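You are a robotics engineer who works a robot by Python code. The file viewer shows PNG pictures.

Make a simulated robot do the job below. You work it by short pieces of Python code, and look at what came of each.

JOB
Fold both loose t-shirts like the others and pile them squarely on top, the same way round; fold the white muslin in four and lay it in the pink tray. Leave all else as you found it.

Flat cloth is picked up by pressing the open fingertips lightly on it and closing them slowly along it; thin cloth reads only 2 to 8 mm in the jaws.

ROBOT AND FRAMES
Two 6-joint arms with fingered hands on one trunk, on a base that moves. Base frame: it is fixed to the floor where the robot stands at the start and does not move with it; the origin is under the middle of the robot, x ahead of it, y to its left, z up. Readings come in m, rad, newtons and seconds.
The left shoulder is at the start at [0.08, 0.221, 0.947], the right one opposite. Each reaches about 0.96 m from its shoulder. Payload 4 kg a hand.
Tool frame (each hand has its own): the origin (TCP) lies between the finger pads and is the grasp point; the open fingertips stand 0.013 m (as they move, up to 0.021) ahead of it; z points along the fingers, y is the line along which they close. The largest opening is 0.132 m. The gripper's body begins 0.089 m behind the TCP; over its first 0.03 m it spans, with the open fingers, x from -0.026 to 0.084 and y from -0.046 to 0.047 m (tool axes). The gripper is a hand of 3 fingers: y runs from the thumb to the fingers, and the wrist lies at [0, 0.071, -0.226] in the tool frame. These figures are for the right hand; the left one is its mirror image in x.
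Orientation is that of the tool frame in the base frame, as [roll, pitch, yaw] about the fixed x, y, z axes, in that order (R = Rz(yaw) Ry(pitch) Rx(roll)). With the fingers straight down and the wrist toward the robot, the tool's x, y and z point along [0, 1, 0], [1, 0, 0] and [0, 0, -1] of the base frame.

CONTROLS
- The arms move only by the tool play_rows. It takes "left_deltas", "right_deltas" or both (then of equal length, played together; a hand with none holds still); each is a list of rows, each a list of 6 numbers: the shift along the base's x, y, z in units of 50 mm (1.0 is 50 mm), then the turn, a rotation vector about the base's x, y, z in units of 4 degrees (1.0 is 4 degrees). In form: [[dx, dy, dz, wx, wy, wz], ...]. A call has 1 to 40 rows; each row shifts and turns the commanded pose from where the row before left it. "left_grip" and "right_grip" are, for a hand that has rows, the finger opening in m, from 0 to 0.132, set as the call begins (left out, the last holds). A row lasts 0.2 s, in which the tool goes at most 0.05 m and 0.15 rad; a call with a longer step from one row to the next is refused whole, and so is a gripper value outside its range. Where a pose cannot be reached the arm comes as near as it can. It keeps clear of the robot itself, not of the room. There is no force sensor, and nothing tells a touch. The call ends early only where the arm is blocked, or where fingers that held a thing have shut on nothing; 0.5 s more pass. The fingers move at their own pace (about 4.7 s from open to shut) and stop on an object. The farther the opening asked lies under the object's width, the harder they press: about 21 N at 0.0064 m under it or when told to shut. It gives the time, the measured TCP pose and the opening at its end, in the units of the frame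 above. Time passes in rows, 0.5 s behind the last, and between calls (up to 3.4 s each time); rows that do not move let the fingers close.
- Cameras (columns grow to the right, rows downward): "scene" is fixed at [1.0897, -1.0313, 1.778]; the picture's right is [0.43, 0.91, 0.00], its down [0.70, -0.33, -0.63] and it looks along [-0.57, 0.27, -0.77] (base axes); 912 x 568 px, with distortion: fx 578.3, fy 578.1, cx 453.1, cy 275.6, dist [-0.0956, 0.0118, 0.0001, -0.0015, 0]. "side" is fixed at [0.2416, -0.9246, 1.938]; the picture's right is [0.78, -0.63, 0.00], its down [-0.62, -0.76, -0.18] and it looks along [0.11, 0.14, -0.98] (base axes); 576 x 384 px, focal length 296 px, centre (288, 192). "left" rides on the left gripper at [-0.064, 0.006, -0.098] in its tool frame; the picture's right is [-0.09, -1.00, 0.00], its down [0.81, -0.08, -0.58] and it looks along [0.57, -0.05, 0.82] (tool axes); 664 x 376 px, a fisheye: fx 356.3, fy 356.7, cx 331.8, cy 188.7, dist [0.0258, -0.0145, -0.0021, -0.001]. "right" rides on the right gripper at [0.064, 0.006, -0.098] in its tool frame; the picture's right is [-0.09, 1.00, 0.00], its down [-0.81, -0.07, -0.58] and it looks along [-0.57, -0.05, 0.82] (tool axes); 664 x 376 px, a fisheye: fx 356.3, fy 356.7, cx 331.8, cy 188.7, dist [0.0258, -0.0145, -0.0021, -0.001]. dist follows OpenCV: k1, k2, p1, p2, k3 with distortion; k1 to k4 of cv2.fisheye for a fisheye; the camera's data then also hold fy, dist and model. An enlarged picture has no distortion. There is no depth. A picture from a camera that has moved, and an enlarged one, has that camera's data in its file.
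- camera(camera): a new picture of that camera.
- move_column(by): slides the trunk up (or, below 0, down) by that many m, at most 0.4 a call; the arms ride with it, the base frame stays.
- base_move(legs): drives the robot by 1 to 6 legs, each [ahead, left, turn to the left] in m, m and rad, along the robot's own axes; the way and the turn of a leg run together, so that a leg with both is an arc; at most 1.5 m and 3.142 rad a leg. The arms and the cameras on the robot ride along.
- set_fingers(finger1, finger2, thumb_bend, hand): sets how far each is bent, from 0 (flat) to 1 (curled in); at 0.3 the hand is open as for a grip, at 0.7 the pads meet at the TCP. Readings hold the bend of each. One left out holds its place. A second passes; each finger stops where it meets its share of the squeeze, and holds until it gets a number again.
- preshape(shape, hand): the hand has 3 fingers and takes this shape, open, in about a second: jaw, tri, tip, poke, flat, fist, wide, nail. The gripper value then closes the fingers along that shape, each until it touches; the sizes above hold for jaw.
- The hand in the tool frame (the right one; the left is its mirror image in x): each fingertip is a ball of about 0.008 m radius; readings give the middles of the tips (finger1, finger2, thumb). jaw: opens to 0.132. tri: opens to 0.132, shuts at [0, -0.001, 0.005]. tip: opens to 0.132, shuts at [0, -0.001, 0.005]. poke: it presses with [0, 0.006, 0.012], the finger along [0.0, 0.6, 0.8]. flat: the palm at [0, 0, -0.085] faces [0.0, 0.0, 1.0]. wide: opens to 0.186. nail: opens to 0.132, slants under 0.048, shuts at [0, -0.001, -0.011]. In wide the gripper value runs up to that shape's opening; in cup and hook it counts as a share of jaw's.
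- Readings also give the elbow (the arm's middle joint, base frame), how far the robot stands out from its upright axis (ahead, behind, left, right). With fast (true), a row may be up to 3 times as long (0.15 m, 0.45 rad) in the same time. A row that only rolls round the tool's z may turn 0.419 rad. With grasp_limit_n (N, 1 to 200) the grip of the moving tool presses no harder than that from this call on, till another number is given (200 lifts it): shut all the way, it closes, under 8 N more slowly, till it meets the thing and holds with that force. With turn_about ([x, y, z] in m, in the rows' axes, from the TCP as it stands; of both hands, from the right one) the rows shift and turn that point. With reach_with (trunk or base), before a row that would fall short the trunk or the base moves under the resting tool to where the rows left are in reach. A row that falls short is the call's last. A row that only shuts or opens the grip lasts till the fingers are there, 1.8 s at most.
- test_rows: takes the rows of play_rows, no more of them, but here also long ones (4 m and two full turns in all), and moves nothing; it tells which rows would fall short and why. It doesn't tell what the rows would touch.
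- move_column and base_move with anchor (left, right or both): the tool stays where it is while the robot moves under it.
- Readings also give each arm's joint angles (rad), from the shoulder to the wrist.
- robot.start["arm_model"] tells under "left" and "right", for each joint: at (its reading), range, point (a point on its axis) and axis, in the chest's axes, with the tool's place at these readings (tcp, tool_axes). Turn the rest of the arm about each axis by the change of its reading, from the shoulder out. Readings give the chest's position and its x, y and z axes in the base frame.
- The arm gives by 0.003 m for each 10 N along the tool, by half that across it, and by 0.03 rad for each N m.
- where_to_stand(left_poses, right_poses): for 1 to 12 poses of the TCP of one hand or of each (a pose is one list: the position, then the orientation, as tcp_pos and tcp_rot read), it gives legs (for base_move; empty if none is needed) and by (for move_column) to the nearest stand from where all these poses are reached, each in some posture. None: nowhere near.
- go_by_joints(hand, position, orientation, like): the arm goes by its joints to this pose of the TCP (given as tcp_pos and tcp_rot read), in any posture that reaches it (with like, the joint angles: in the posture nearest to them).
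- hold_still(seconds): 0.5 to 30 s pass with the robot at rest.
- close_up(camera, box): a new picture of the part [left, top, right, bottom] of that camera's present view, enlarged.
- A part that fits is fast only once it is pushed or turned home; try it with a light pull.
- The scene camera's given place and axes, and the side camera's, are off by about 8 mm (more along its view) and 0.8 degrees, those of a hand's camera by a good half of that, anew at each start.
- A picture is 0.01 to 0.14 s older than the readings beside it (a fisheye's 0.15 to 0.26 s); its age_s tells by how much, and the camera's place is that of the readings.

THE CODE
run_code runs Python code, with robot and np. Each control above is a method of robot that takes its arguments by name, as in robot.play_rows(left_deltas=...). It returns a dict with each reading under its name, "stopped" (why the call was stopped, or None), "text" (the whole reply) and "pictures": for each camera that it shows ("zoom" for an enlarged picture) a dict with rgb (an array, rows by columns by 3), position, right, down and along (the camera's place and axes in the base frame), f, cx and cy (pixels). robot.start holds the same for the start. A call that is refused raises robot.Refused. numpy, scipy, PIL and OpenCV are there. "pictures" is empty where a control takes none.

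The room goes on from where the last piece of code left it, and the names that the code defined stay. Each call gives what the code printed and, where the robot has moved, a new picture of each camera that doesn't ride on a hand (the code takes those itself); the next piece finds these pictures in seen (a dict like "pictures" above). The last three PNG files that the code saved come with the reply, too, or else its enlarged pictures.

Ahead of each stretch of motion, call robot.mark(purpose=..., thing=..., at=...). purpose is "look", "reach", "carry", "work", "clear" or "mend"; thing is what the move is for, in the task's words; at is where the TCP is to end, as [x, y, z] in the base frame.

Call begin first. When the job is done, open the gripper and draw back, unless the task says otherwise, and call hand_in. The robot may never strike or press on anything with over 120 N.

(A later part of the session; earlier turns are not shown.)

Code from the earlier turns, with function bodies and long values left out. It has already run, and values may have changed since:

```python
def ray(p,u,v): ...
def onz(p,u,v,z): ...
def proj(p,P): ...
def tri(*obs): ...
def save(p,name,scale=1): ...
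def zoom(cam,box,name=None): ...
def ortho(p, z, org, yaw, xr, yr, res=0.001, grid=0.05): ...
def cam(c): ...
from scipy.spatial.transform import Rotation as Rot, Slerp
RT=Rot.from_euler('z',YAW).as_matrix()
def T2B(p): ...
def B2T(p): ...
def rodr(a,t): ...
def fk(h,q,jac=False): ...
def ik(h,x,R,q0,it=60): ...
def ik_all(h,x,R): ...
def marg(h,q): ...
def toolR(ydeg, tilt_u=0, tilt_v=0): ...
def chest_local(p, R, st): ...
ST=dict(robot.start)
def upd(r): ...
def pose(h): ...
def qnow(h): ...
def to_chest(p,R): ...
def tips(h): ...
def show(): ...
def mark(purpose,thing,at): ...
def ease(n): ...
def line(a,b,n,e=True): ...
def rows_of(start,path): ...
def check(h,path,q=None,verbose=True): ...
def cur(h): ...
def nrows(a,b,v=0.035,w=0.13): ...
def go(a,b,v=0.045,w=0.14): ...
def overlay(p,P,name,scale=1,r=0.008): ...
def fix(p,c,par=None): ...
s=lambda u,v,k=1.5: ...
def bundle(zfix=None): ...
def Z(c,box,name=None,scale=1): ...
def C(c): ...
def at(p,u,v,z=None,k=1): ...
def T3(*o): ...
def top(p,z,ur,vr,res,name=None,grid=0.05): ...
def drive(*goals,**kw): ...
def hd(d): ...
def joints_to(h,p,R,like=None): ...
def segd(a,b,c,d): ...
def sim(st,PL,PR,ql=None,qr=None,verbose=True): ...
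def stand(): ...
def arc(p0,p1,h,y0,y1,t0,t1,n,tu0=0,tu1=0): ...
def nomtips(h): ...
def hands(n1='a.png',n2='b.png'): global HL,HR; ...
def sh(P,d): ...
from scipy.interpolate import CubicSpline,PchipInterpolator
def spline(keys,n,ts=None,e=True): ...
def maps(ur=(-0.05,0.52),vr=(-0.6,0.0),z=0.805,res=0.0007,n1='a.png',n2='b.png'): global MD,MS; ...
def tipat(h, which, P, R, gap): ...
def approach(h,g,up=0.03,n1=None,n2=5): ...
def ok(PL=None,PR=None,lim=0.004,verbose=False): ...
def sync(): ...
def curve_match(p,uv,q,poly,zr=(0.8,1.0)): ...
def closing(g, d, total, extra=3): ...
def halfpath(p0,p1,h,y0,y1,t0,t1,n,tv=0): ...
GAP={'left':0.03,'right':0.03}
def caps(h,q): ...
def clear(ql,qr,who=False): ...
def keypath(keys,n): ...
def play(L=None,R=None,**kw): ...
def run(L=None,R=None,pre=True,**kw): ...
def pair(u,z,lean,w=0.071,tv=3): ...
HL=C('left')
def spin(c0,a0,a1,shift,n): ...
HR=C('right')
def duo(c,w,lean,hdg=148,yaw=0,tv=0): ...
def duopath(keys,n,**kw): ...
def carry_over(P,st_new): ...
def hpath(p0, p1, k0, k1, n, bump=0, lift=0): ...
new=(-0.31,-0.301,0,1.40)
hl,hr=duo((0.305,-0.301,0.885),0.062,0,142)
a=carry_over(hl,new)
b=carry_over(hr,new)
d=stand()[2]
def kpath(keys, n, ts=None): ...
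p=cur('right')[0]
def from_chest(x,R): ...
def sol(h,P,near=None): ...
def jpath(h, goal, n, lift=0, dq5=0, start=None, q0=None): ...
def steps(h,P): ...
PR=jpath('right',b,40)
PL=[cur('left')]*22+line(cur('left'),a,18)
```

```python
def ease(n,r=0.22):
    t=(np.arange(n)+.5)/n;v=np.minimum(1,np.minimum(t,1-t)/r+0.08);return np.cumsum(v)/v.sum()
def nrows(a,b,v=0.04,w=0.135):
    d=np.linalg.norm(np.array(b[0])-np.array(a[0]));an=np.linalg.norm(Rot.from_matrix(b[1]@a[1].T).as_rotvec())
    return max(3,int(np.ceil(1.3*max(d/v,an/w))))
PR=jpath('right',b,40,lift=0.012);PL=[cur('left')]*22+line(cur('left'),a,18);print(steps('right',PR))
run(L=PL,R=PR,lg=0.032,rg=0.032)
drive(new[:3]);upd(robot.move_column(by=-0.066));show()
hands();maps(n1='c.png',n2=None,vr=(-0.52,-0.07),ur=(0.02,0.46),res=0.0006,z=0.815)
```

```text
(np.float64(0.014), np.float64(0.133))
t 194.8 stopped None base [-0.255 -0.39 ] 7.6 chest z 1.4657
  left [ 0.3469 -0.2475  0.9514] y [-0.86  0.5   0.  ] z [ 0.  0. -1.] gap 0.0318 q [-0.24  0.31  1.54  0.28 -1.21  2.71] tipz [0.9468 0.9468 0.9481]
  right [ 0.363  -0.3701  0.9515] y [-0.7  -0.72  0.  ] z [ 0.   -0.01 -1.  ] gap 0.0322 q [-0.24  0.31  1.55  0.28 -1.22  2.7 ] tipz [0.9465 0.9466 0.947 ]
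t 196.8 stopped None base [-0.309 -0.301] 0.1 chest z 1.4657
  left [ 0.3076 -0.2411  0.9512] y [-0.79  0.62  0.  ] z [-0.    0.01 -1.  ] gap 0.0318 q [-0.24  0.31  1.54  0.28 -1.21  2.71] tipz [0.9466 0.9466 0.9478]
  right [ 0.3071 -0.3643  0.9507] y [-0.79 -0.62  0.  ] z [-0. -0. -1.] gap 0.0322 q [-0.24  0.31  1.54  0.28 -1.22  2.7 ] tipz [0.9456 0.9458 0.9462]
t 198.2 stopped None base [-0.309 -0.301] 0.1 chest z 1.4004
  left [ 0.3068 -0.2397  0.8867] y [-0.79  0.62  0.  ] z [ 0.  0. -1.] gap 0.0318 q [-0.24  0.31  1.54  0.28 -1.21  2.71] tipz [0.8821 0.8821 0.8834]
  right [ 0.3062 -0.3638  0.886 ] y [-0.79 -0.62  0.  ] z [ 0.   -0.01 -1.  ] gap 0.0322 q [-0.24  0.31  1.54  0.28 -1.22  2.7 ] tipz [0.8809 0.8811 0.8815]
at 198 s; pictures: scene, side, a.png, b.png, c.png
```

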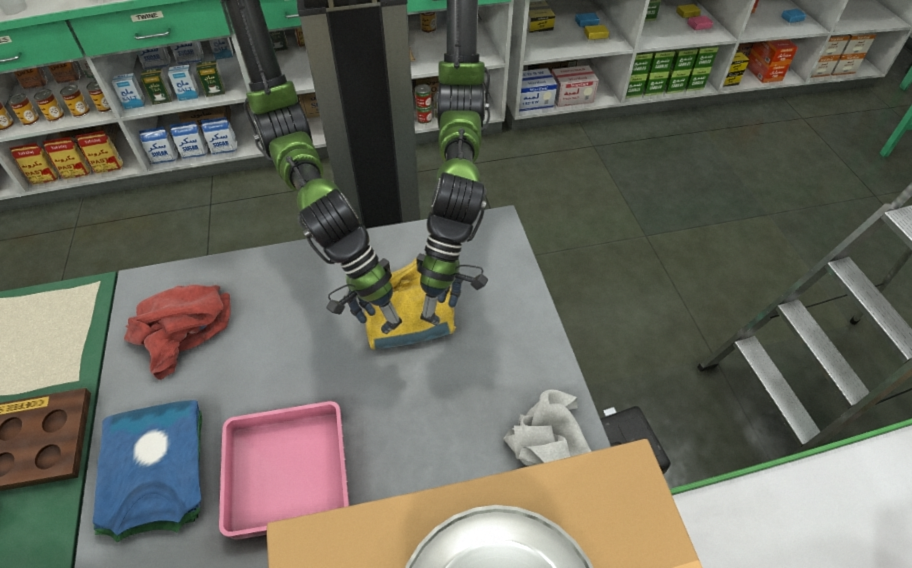

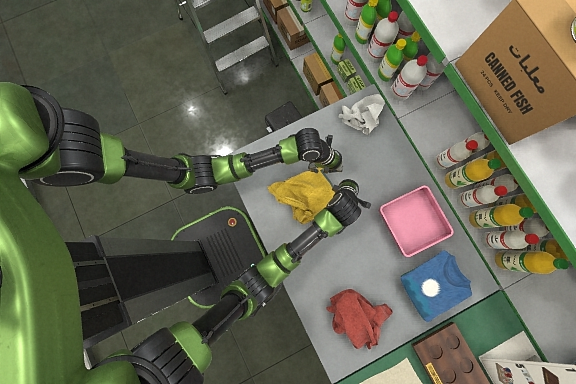

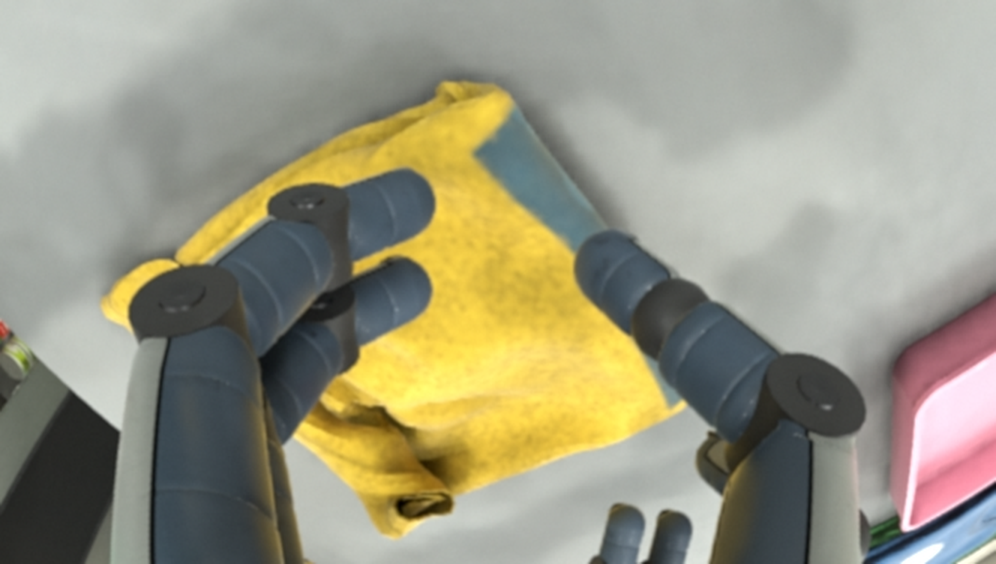

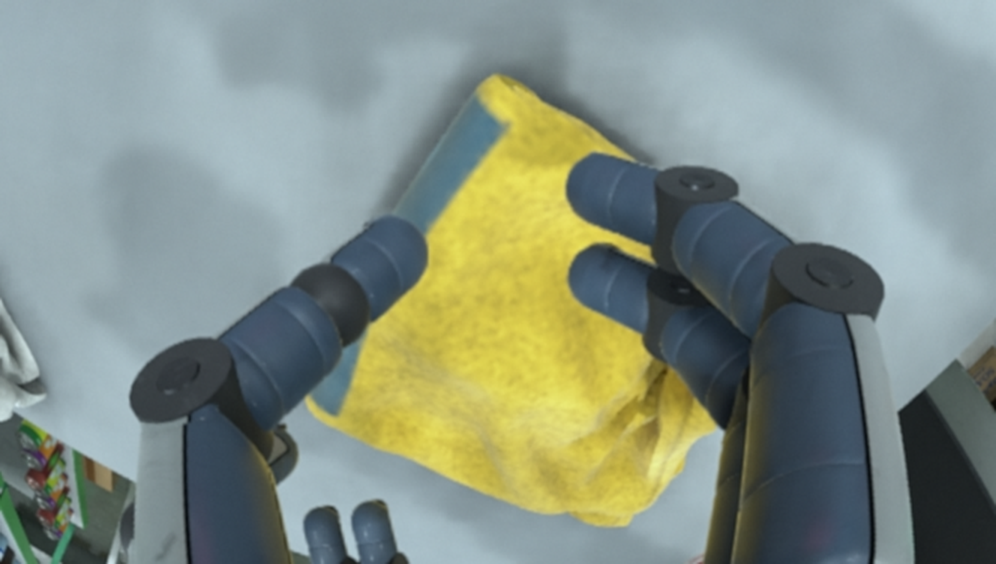

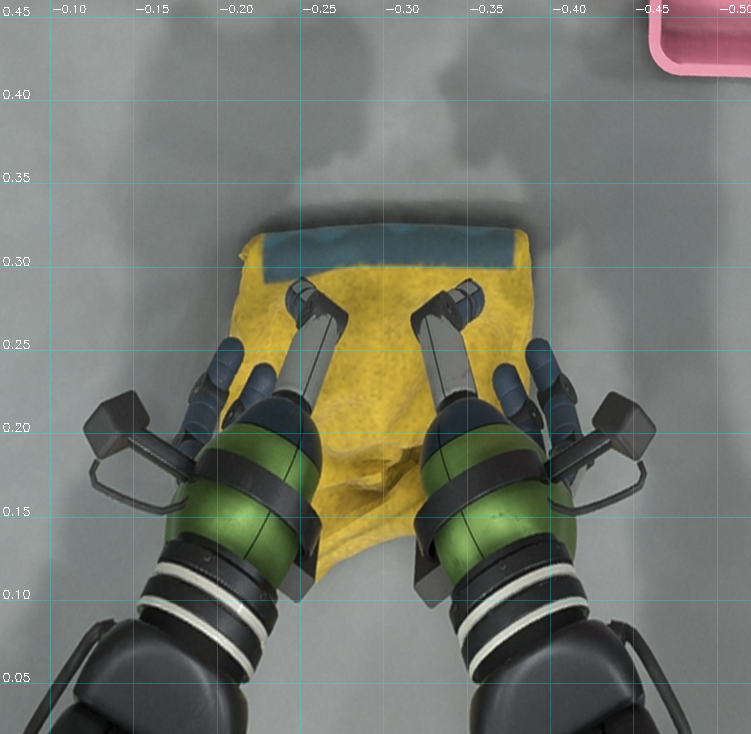

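```python
za=Z('scene',[350,300,470,370],'a.png')
print(proj(za,T2B([(0.29,-0.228,0.815),(0.30,-0.378,0.815)])))
for p,uv in[(HL,s(477,153)),(HR,s(508,124))]:
    o,d=ray(p,*uv);print([(z,np.round(B2T(o+d*(z-o[2])/d[2])[:2],4).tolist(),np.round(proj(za,o+d*(z-o[2])/d[2])[0]).tolist()) for z in(0.81,0.82,0.83)])
```

```text
[[736.94216285 182.93617208]
 [181.28282365 319.26896133]]
[(0.81, [0.2975, -0.2367], [711.0, 222.0]), (0.82, [0.3, -0.2338], [723.0, 207.0]), (0.83, [0.3024, -0.2309], [736.0, 191.0])]
[(0.81, [0.3053, -0.37], [217.0, 341.0]), (0.82, [0.3073, -0.3726], [204.0, 328.0]), (0.83, [0.3092, -0.3751], [191.0, 316.0])]
at 198 s; pictures: a.png
```

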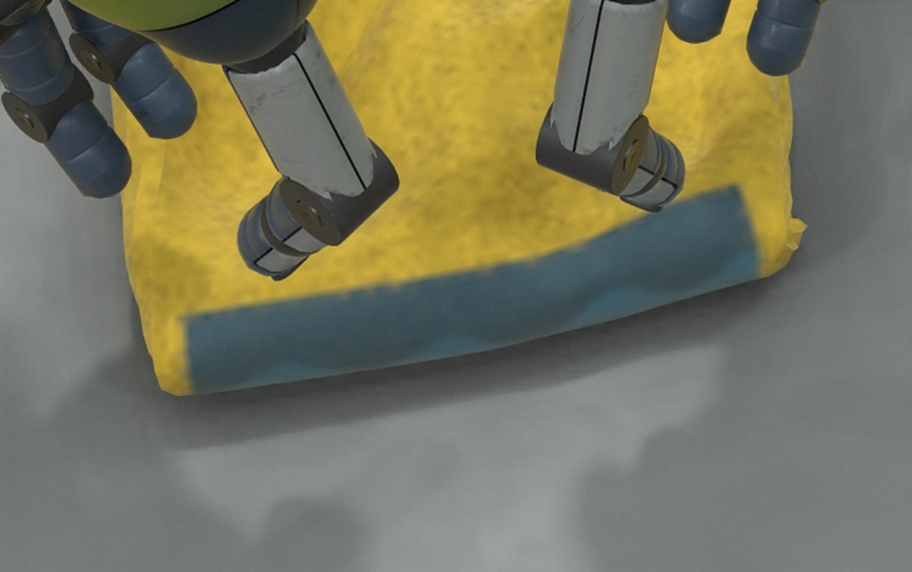

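```python
gl=(np.array([0.309,-0.2445,0.826]),toolR(142));gr=(np.array([0.3135,-0.3585,0.826]),toolR(-142))
GAP.update(left=0.032,right=0.032)
run(L=line(cur('left'),gl,7),R=line(cur('right'),gr,7))
HL=C('left');save(HL,'a.png',1.5)
mark('carry','yellow t-shirt, to the pile',(0.385,-0.793,0.865))
PL=[gl]*7+line(gl,(gl[0]+[-0.02,0.002,0.045],toolR(142,3,-2)),7);PR=[gr]*7+line(gr,(gr[0]+[-0.02,-0.002,0.045],toolR(-142,3,2)),7)
run(L=PL,R=PR,lg=0,rg=0)
HR=C('right');save(HR,'b.png',1.5);Z('scene',[320,240,500,370],'c.png');
```

```text
clear 0.022
t 200.7 stopped None base [-0.309 -0.301] 0.1 chest z 1.4004
  left [ 0.3086 -0.2443  0.8249] y [-0.79  0.62  0.  ] z [ 0.  0. -1.] gap 0.0318 q [-0.25  0.31  1.37  0.3  -1.04  2.66] tipz [0.8203 0.8203 0.8216]
  right [ 0.3132 -0.3583  0.826 ] y [-0.78 -0.62 -0.  ] z [-0.  0. -1.] gap 0.0325 q [-0.24  0.32  1.35  0.32 -1.04  2.64] tipz [0.8208 0.8208 0.8216]
clear 0.022
t 206.1 stopped None base [-0.309 -0.301] 0.1 chest z 1.4004
  left [ 0.2889 -0.2424  0.869 ] y [-0.79  0.62 -0.06] z [ 0.05 -0.03 -1.  ] gap 0.0 q [-0.25  0.22  1.6   0.31 -1.13  2.69] tipz [0.8636 0.8638 0.8654]
  right [ 0.2935 -0.3599  0.8696] y [-0.79 -0.61 -0.06] z [ 0.05  0.03 -1.  ] gap 0.0 q [-0.24  0.24  1.58  0.31 -1.13  2.69] tipz [0.865  0.8633 0.8663]
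at 207 s; pictures: scene, side, a.png, b.png, c.png
```

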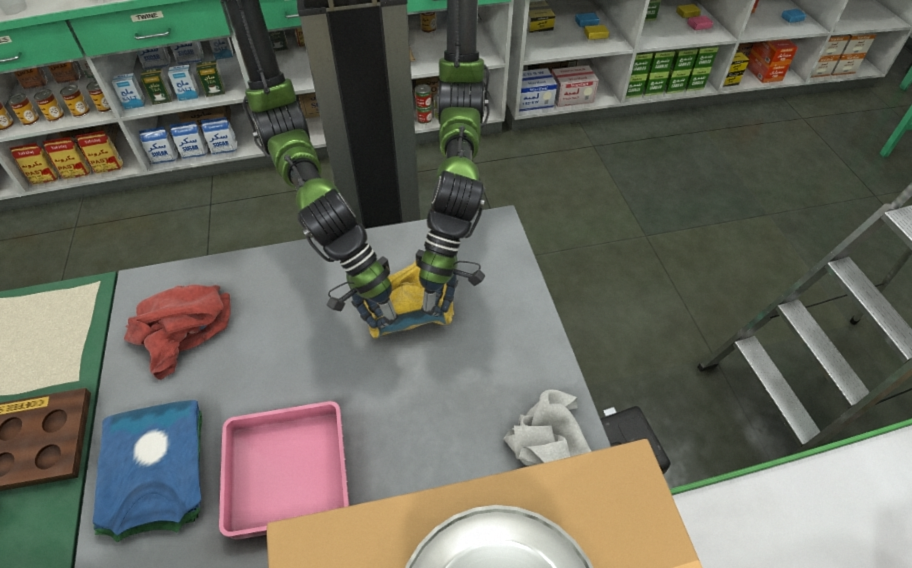

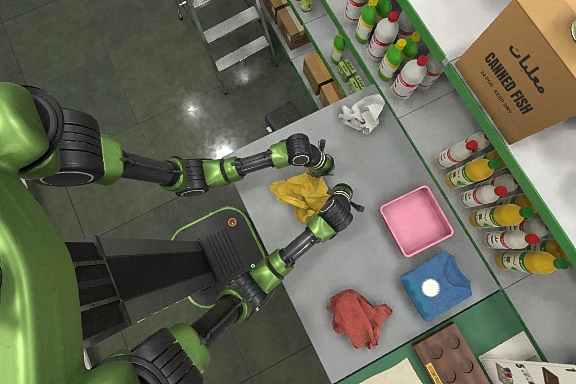

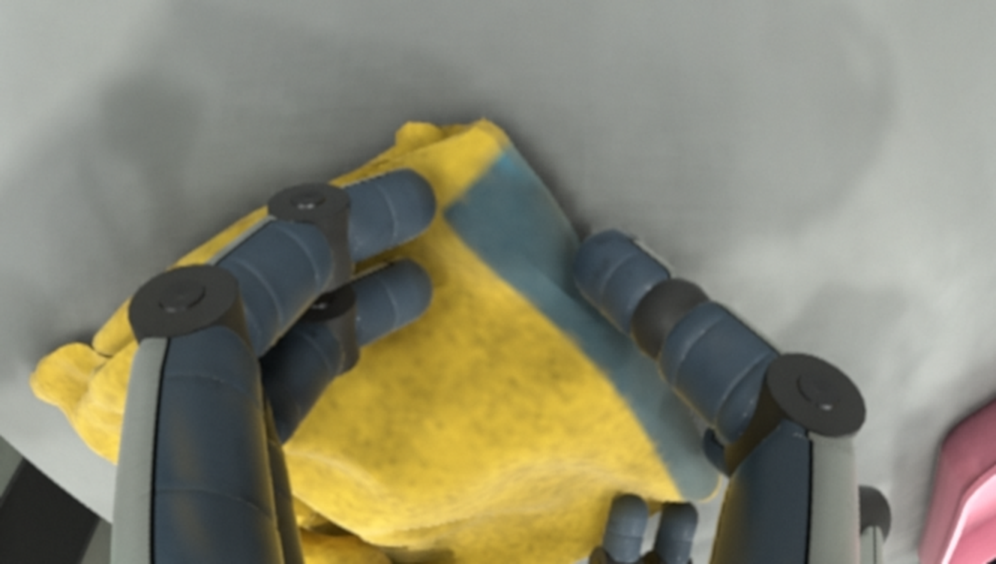

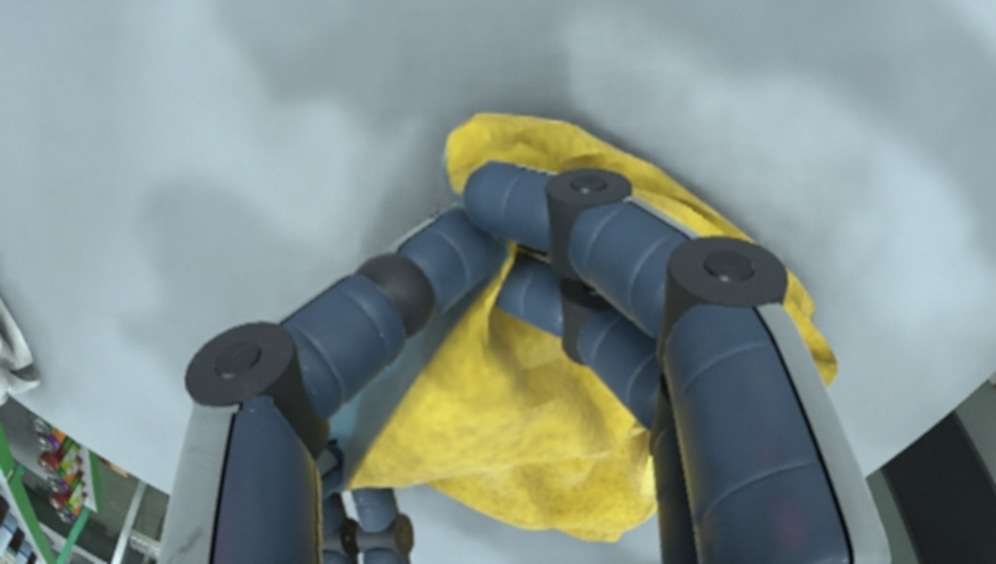

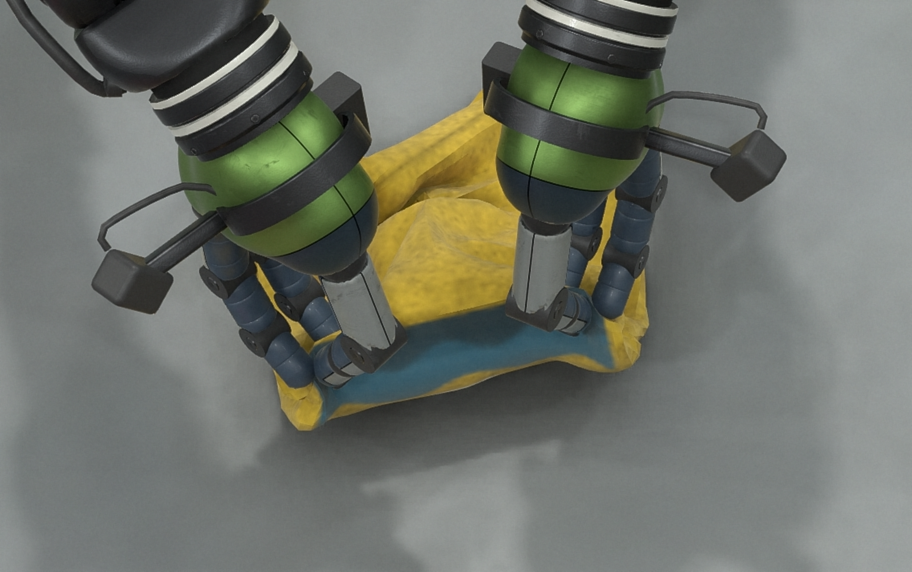

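```python
GAP.update(left=0.005,right=0.005)
W=0.059
K=[(cur('left'),cur('right')),duo((0.255,-0.3012,0.98),W,9,142,0,5),duo((0.24,-0.3012,1.105),W,16,142,0,8)]
PL,PR=duopath(K,20)
run(L=PL,R=PR)
Z('scene',[290,130,520,360],'a.png');Z('side',[250,130,390,260],'b.png',1.5);HR=C('right');save(HR,'c.png',1.5)
```

```text
t 211.1 stopped None base [-0.309 -0.301] 0.1 chest z 1.4004
  left [ 0.2406 -0.2418  1.1034] y [-0.74  0.6  -0.3 ] z [ 0.27 -0.14 -0.95] gap 0.0 q [-0.25  0.25  2.26  0.31 -1.53  2.85] tipz [1.098  1.0966 1.1022]
  right [ 0.2401 -0.3594  1.1044] y [-0.75 -0.59 -0.3 ] z [ 0.27  0.13 -0.95] gap 0.0 q [-0.25  0.25  2.26  0.3  -1.54  2.86] tipz [1.1003 1.0979 1.1035]
at 213 s; pictures: scene, side, a.png, b.png, c.png
```

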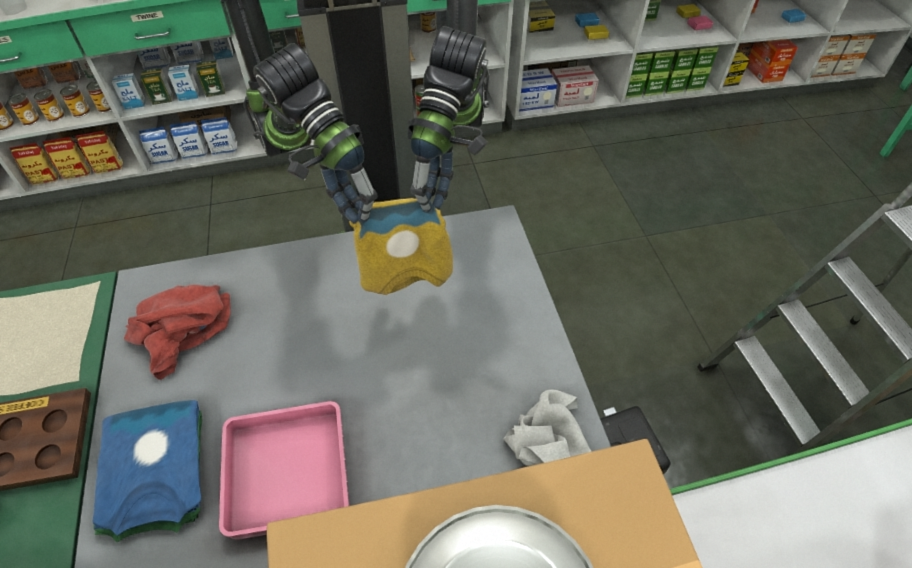

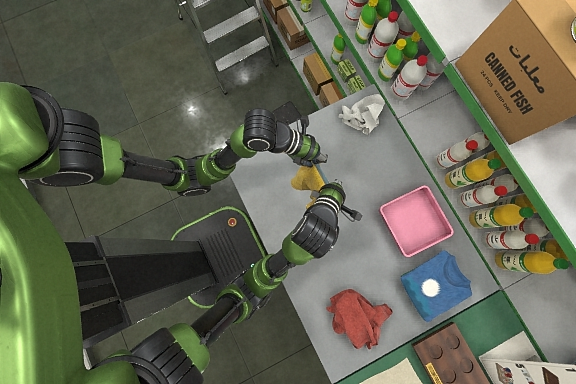

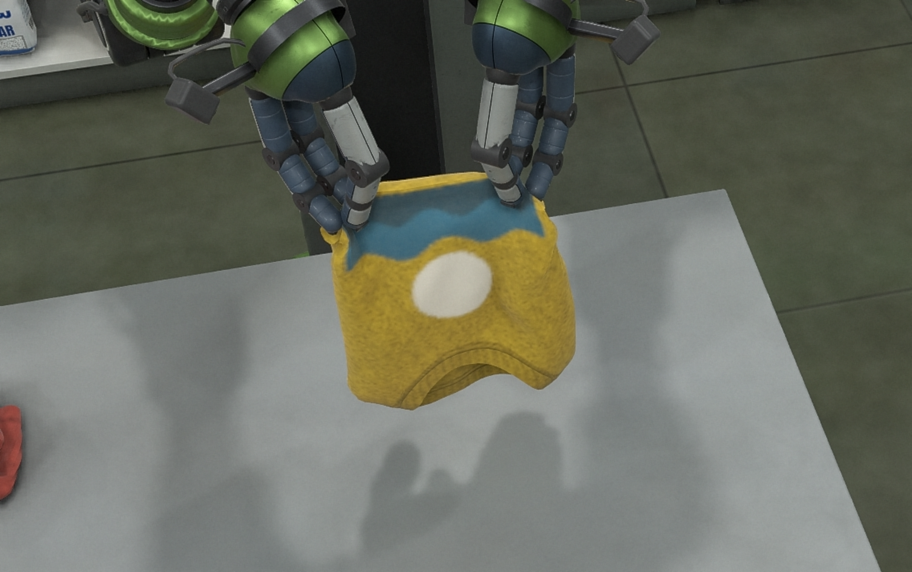

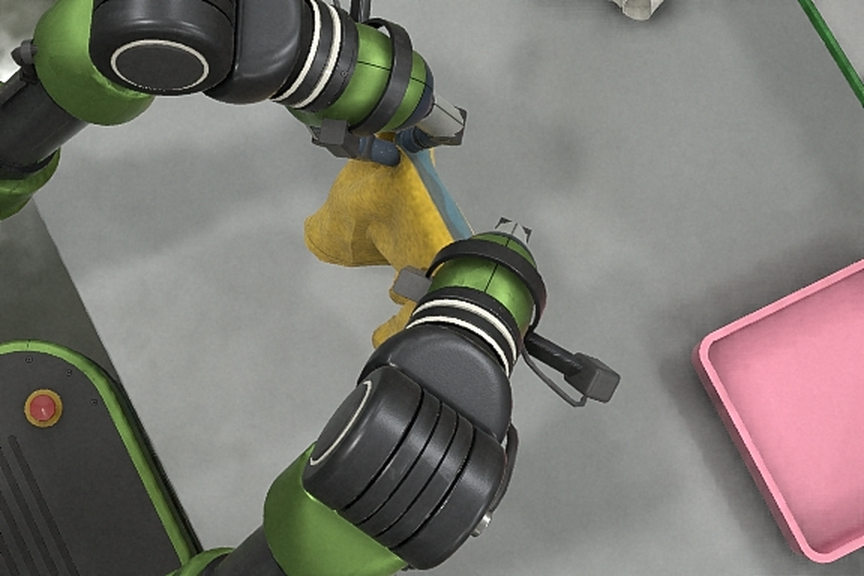

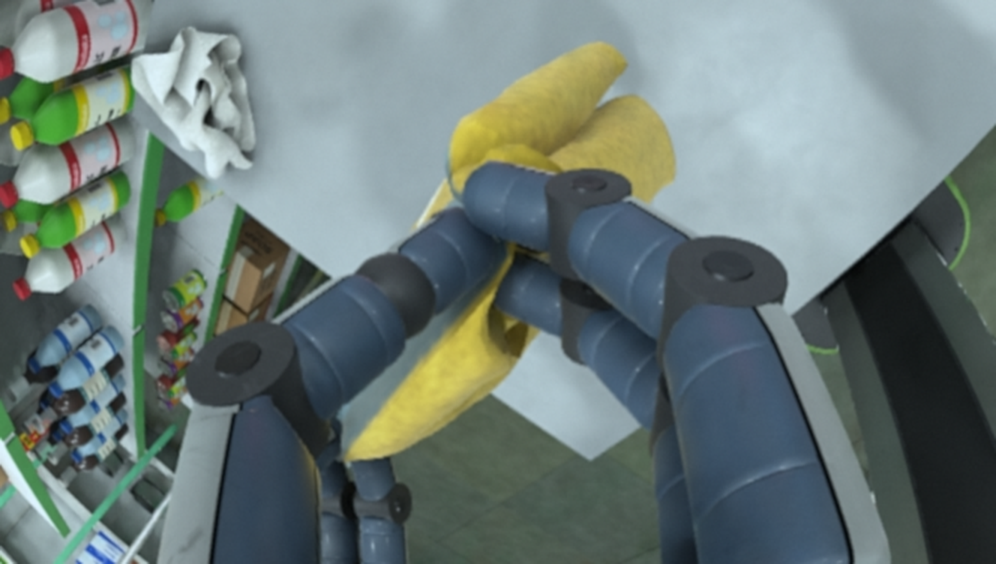

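```python
za=Z('scene',[340,190,470,305],'a.png');zd=Z('side',[280,150,345,215],'b.png',1.5);HL=C('left');save(HL,'c.png',1.5)
def along_ray(p,uv,zs):
    o,d=ray(p,*uv);return [np.round(B2T(o+d*(z-o[2])/d[2]),3).tolist() for z in zs]
print(along_ray(HR,s(620,50),(.86,.88,.9,.92)));print(along_ray(HR,s(672,140),(.86,.88,.9,.92,.95)))
```

```text
[[0.244, -0.371, 0.86], [0.245, -0.374, 0.88], [0.245, -0.377, 0.9], [0.245, -0.38, 0.92]]
[[0.183, -0.346, 0.86], [0.187, -0.351, 0.88], [0.191, -0.355, 0.9], [0.194, -0.36, 0.92], [0.2, -0.367, 0.95]]
at 213 s; pictures: a.png, b.png, c.png
```

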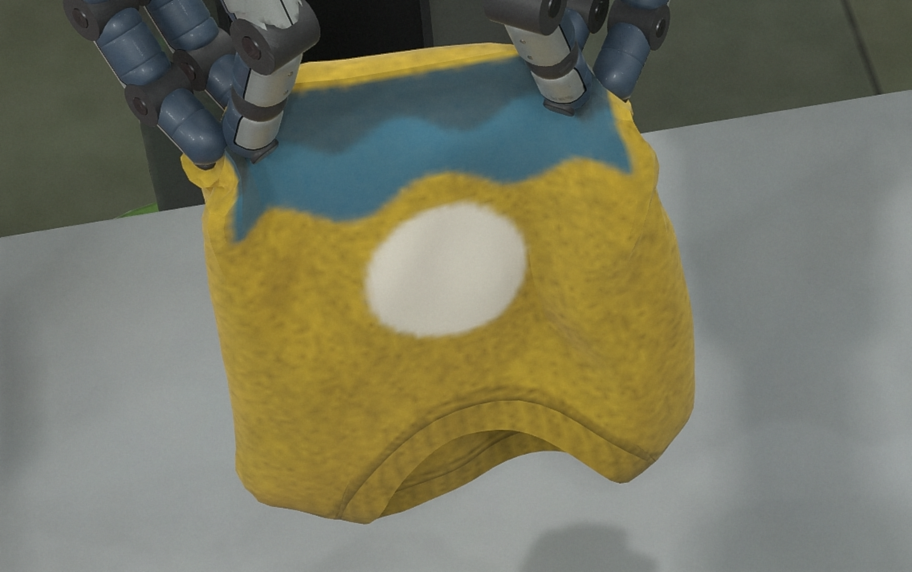

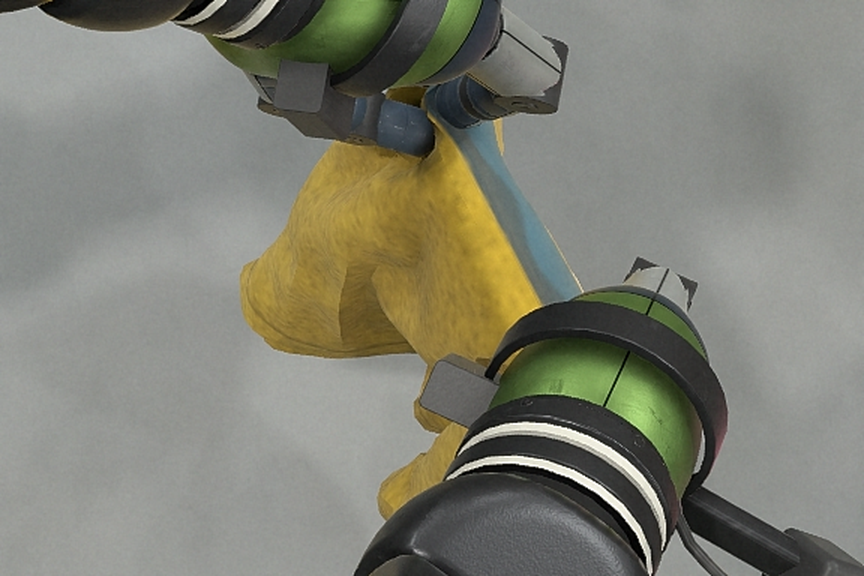

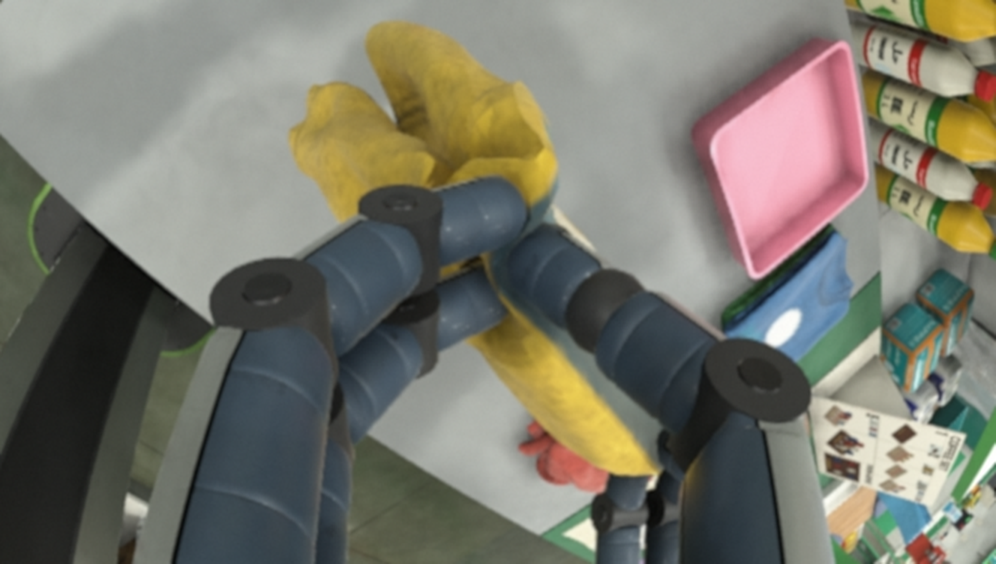

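```python
def on_u(p,uv,u):
    o,d=ray(p,*uv);o=B2T(o);d=RT.T@d;return np.round(o+d*(u-o[0])/d[0],4)
for n,uv in[('dot',(447,270)),('shR',(243,485)),('shL',(692,412)),('neckR',(368,522)),('neckL',(624,482)),('topR',(185,165)),('topL',(632,105))]:print(n,on_u(za,uv,0.245))
drive((-0.31,-0.793,0))
a,b=cur('left'),cur('right')
PL,PR=duopath([(a,b),duo((0.45,-0.793,1.115),W,22,142,1,8),duo((0.632,-0.786,1.085),W,28,142,2.5,8)],20)
run(L=PL,R=PR)
Z('scene',[40,330,300,568],'a.png');hands('b.png','c.png')
```

```text
dot [ 0.245  -0.2958  1.0174]
shR [ 0.245 -0.382  0.915]
shL [ 0.245  -0.2063  0.9116]
neckR [ 0.245  -0.3372  0.8781]
neckL [ 0.245  -0.2342  0.8745]
topR [ 0.245  -0.3793  1.0908]
topL [ 0.245  -0.2269  1.0854]
t 216.1 stopped None base [-0.313 -0.796] -0.7 chest z 1.4004
  left [ 0.2369 -0.7423  1.1032] y [-0.74  0.6  -0.3 ] z [ 0.27 -0.14 -0.95] gap 0.0 q [-0.25  0.25  2.26  0.31 -1.53  2.85] tipz [1.0977 1.0964 1.102 ]
  right [ 0.2355 -0.8601  1.1045] y [-0.75 -0.59 -0.3 ] z [ 0.27  0.13 -0.95] gap 0.0 q [-0.25  0.25  2.26  0.31 -1.54  2.86] tipz [1.1004 1.098  1.1036]
BAD right 17 20 0.0081 [-0.14  1.32  0.09  1.01 -0.49  1.82] [ 0.621 -0.845  1.088]
Traceback (most recent call last):
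  File "code75", line 8, in <module>
    run(L=PL,R=PR)
    ~~~^^^^^^^^^^^
  File "code57", line 11, in run
    assert ok(L,R),'path not fit'
           ~~^^^^^
AssertionError: path not fit
at 216 s; pictures: scene, side
```

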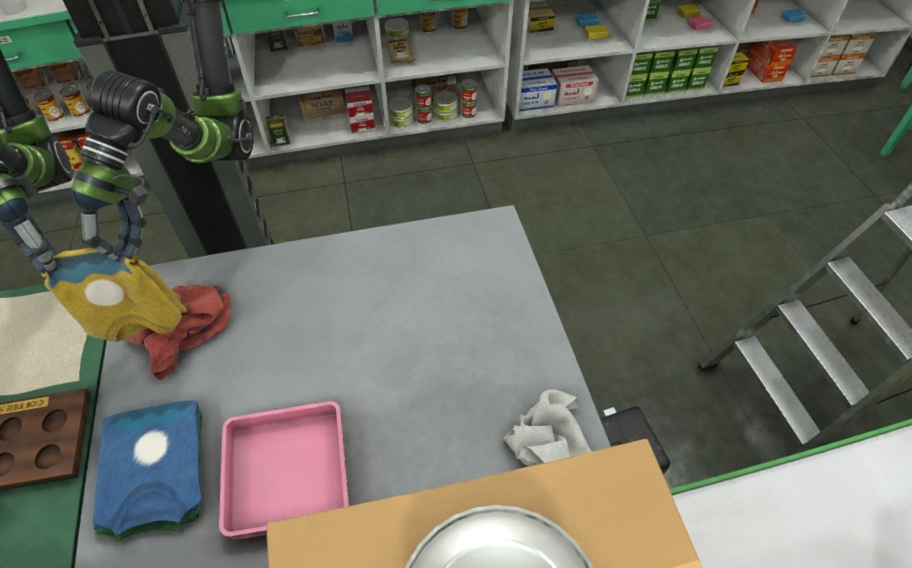

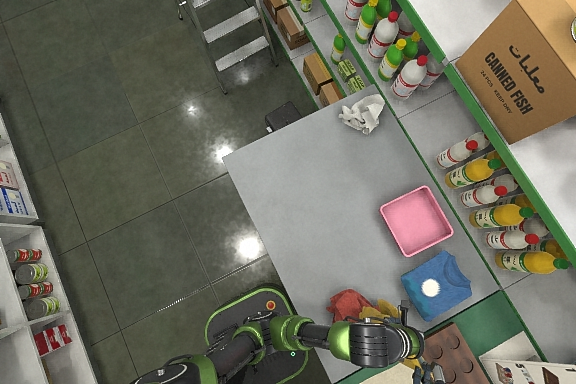

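```python
def pv(u): return -0.7965+0.02*(u-0.376)
def lay(u,z,lean,tv=10): return duo((u,pv(u),z),W,lean,142,1.5,tv)
PL,PR=duopath([(a,b),lay(0.45,1.115,28),lay(0.630,1.075,42)],20)
QL,QR=duopath([lay(0.63,1.075,42),lay(0.60,1.045,42),lay(0.53,1.022,42),lay(0.465,0.982,44),lay(0.415,0.925,48),lay(0.380,0.862,52)],30)
o=sim(stand(),PL+QL,PR+QR,qnow('left'),qnow('right'));print(np.abs(np.diff(o['left'],axis=0)).max(0).round(2))
run(L=PL,R=PR)
Z('scene',[40,330,300,568],'a.png');hands('b.png','c.png')
```

```text
left err 0.000 qmin [-0.24  0.11  0.6   0.32 -1.52  0.67] qmax [-0.12  0.99  2.22  2.09 -0.24  2.84] elbow z 1.03
  right err 0.000 qmin [-0.24  0.14  0.36  0.31 -1.52  0.77] qmax [-0.14  1.1   2.22  1.98 -0.32  2.85] elbow z 1.03
  clear [0.051 0.054 0.056 0.056 0.056 0.056 0.056 0.056 0.056]
[0.01 0.06 0.13 0.19 0.09 0.2 ]
t 223.2 stopped None base [-0.313 -0.796] -0.7 chest z 1.4004
  left [ 0.6301 -0.7336  1.0738] y [-0.57  0.54 -0.62] z [ 0.67 -0.14 -0.73] gap 0.0 q [-0.12  0.94  0.7   0.97 -0.42  1.86] tipz [1.071  1.0638 1.0764]
  right [ 0.6341 -0.8524  1.0735] y [-0.53 -0.57 -0.62] z [ 0.66  0.18 -0.73] gap 0.0 q [-0.14  1.03  0.53  1.22 -0.44  1.6 ] tipz [1.0729 1.0642 1.0764]
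at 224 s; pictures: scene, side, a.png, b.png, c.png
```

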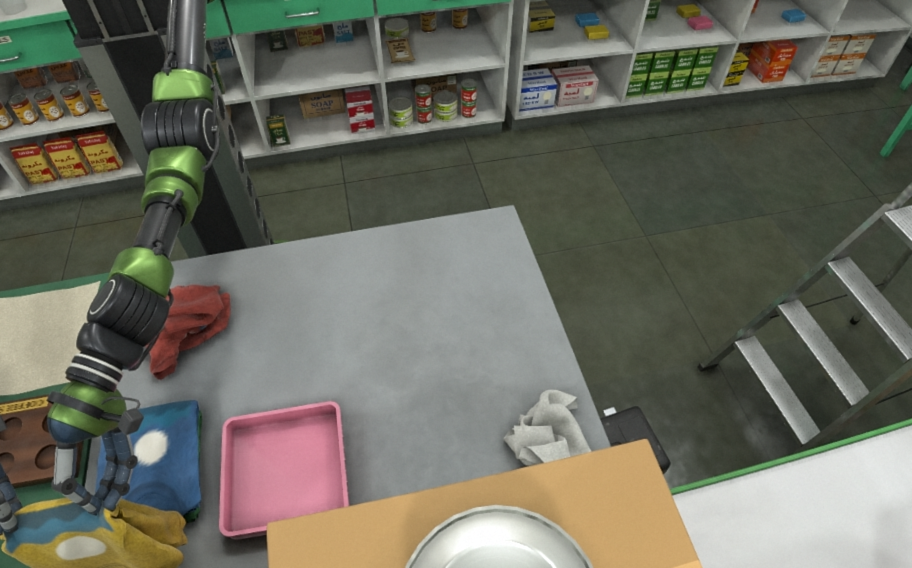

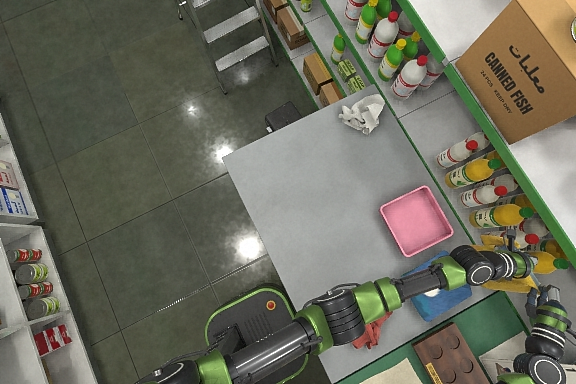

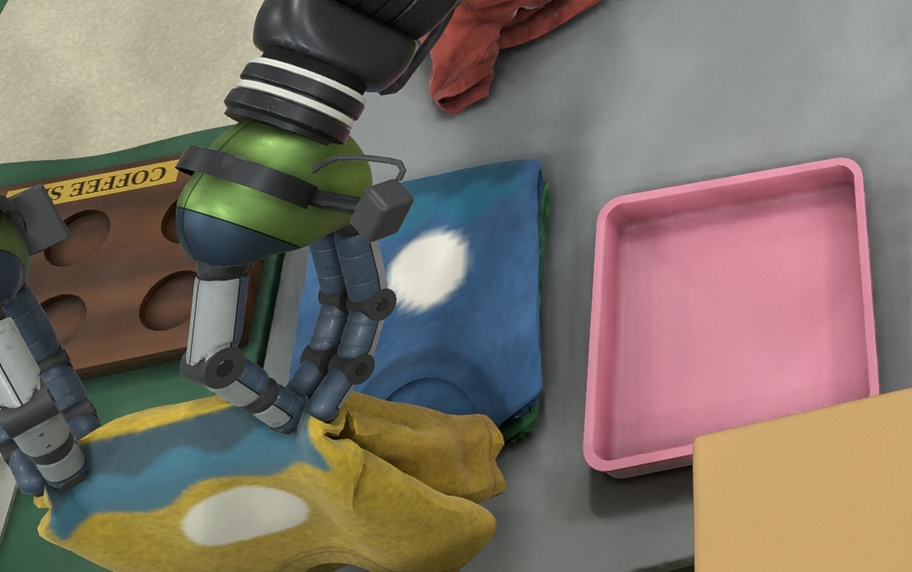

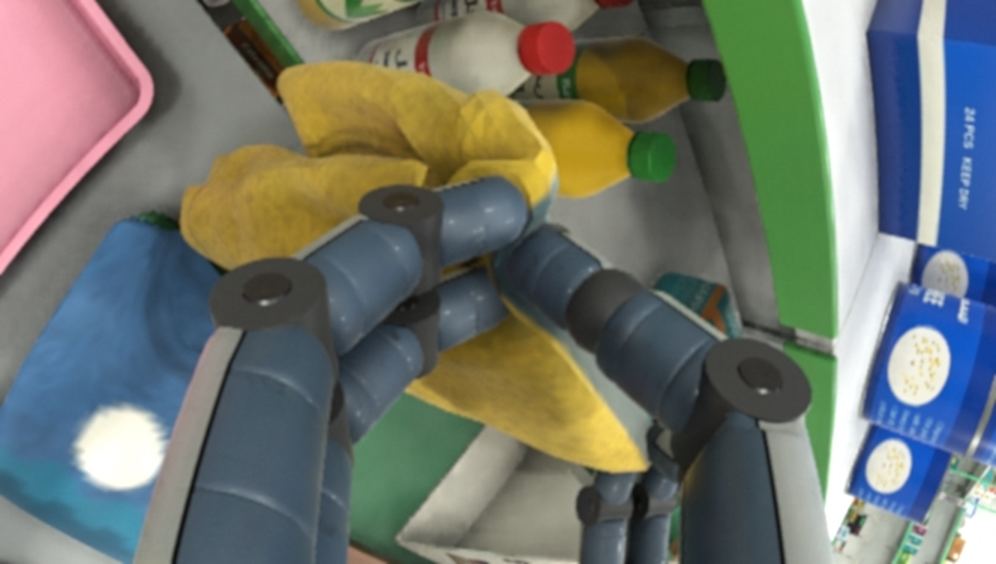

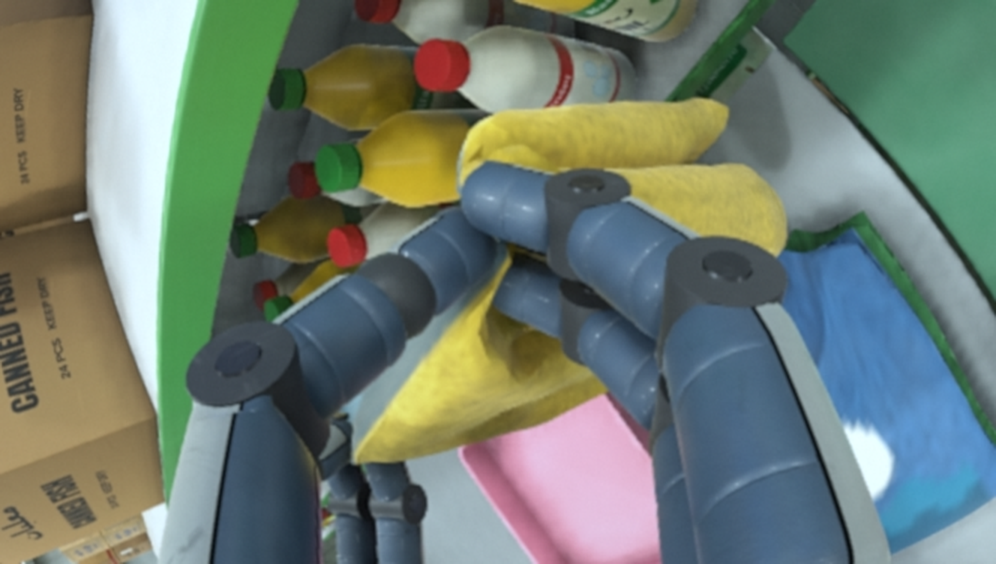

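```python
QL,QR=duopath([(cur('left'),cur('right')),lay(0.622,1.047,42),lay(0.575,1.032,42),lay(0.52,1.015,42)],16)
run(L=QL,R=QR)
Z('scene',[40,330,300,568],'a.png');hands('b.png','c.png')
```

```text
t 228.6 stopped None base [-0.313 -0.796] -0.7 chest z 1.4004
  left [ 0.5182 -0.7364  1.0157] y [-0.57  0.54 -0.62] z [ 0.67 -0.14 -0.73] gap 0.0 q [-0.15  0.52  1.29  0.67 -0.51  2.19] tipz [1.013  1.0057 1.0184]
  right [ 0.5215 -0.8542  1.0148] y [-0.53 -0.57 -0.62] z [ 0.66  0.18 -0.73] gap 0.0 q [-0.16  0.56  1.23  0.83 -0.54  2.04] tipz [1.0142 1.0055 1.0177]
at 229 s; pictures: scene, side, a.png, b.png, c.png
```

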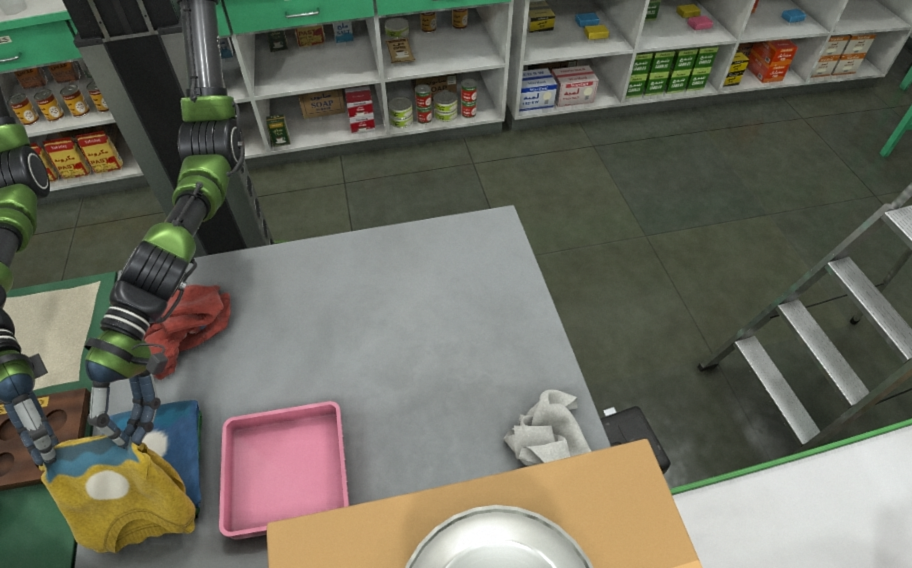

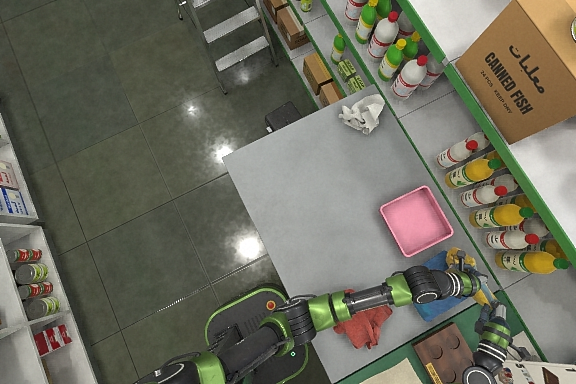

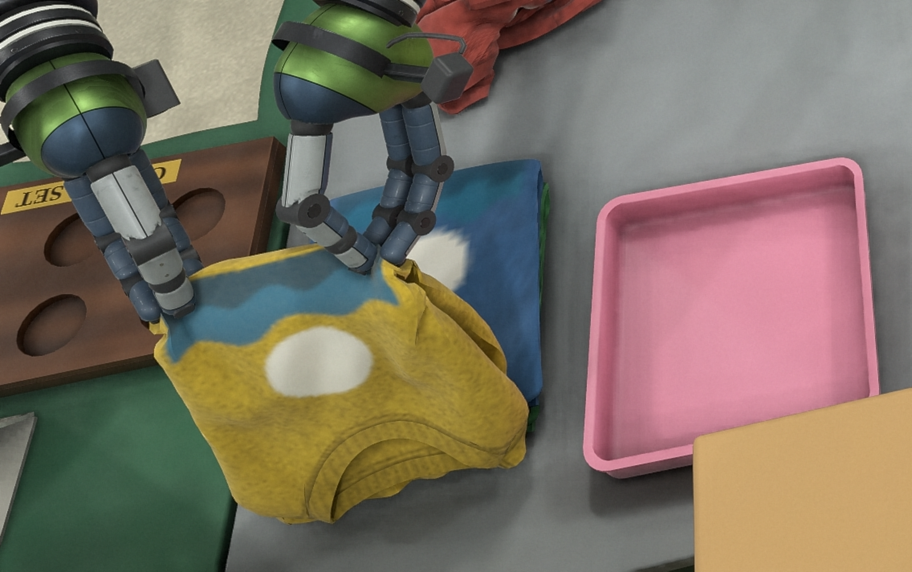

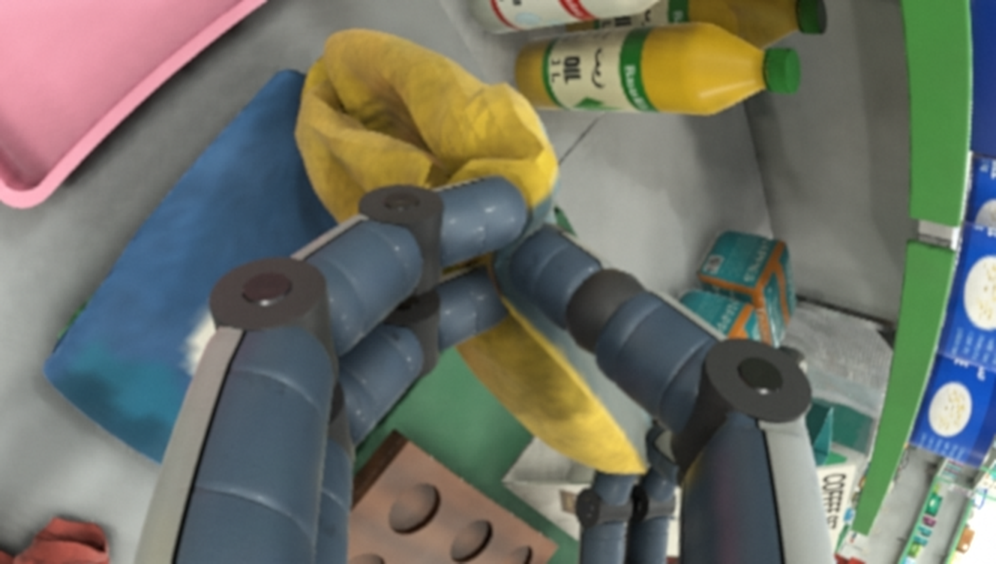

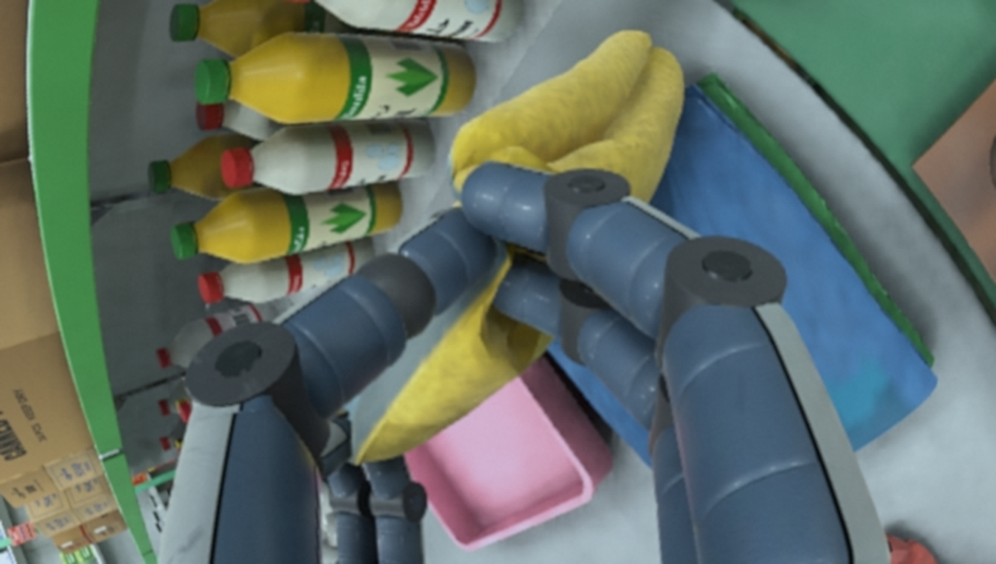

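```python
QL,QR=duopath([(cur('left'),cur('right')),lay(0.465,0.982,44),lay(0.418,0.930,46),lay(0.386,0.878,48)],18)
run(L=QL,R=QR)
za=Z('scene',[40,330,300,568],'a.png');hands('b.png','c.png')
```

```text
t 232.6 stopped None base [-0.313 -0.796] -0.7 chest z 1.4004
  left [ 0.3841 -0.7391  0.8792] y [-0.5   0.54 -0.67] z [ 0.74 -0.14 -0.66] gap 0.0 q [-0.22  0.11  1.42  1.43 -0.25  1.36] tipz [0.8772 0.8688 0.8827]
  right [ 0.3873 -0.8573  0.8785] y [-0.47 -0.57 -0.67] z [ 0.73  0.17 -0.66] gap 0.0 q [-0.2   0.14  1.39  1.49 -0.33  1.29] tipz [0.8792 0.8688 0.8822]
at 233 s; pictures: scene, side, a.png, b.png, c.png
```

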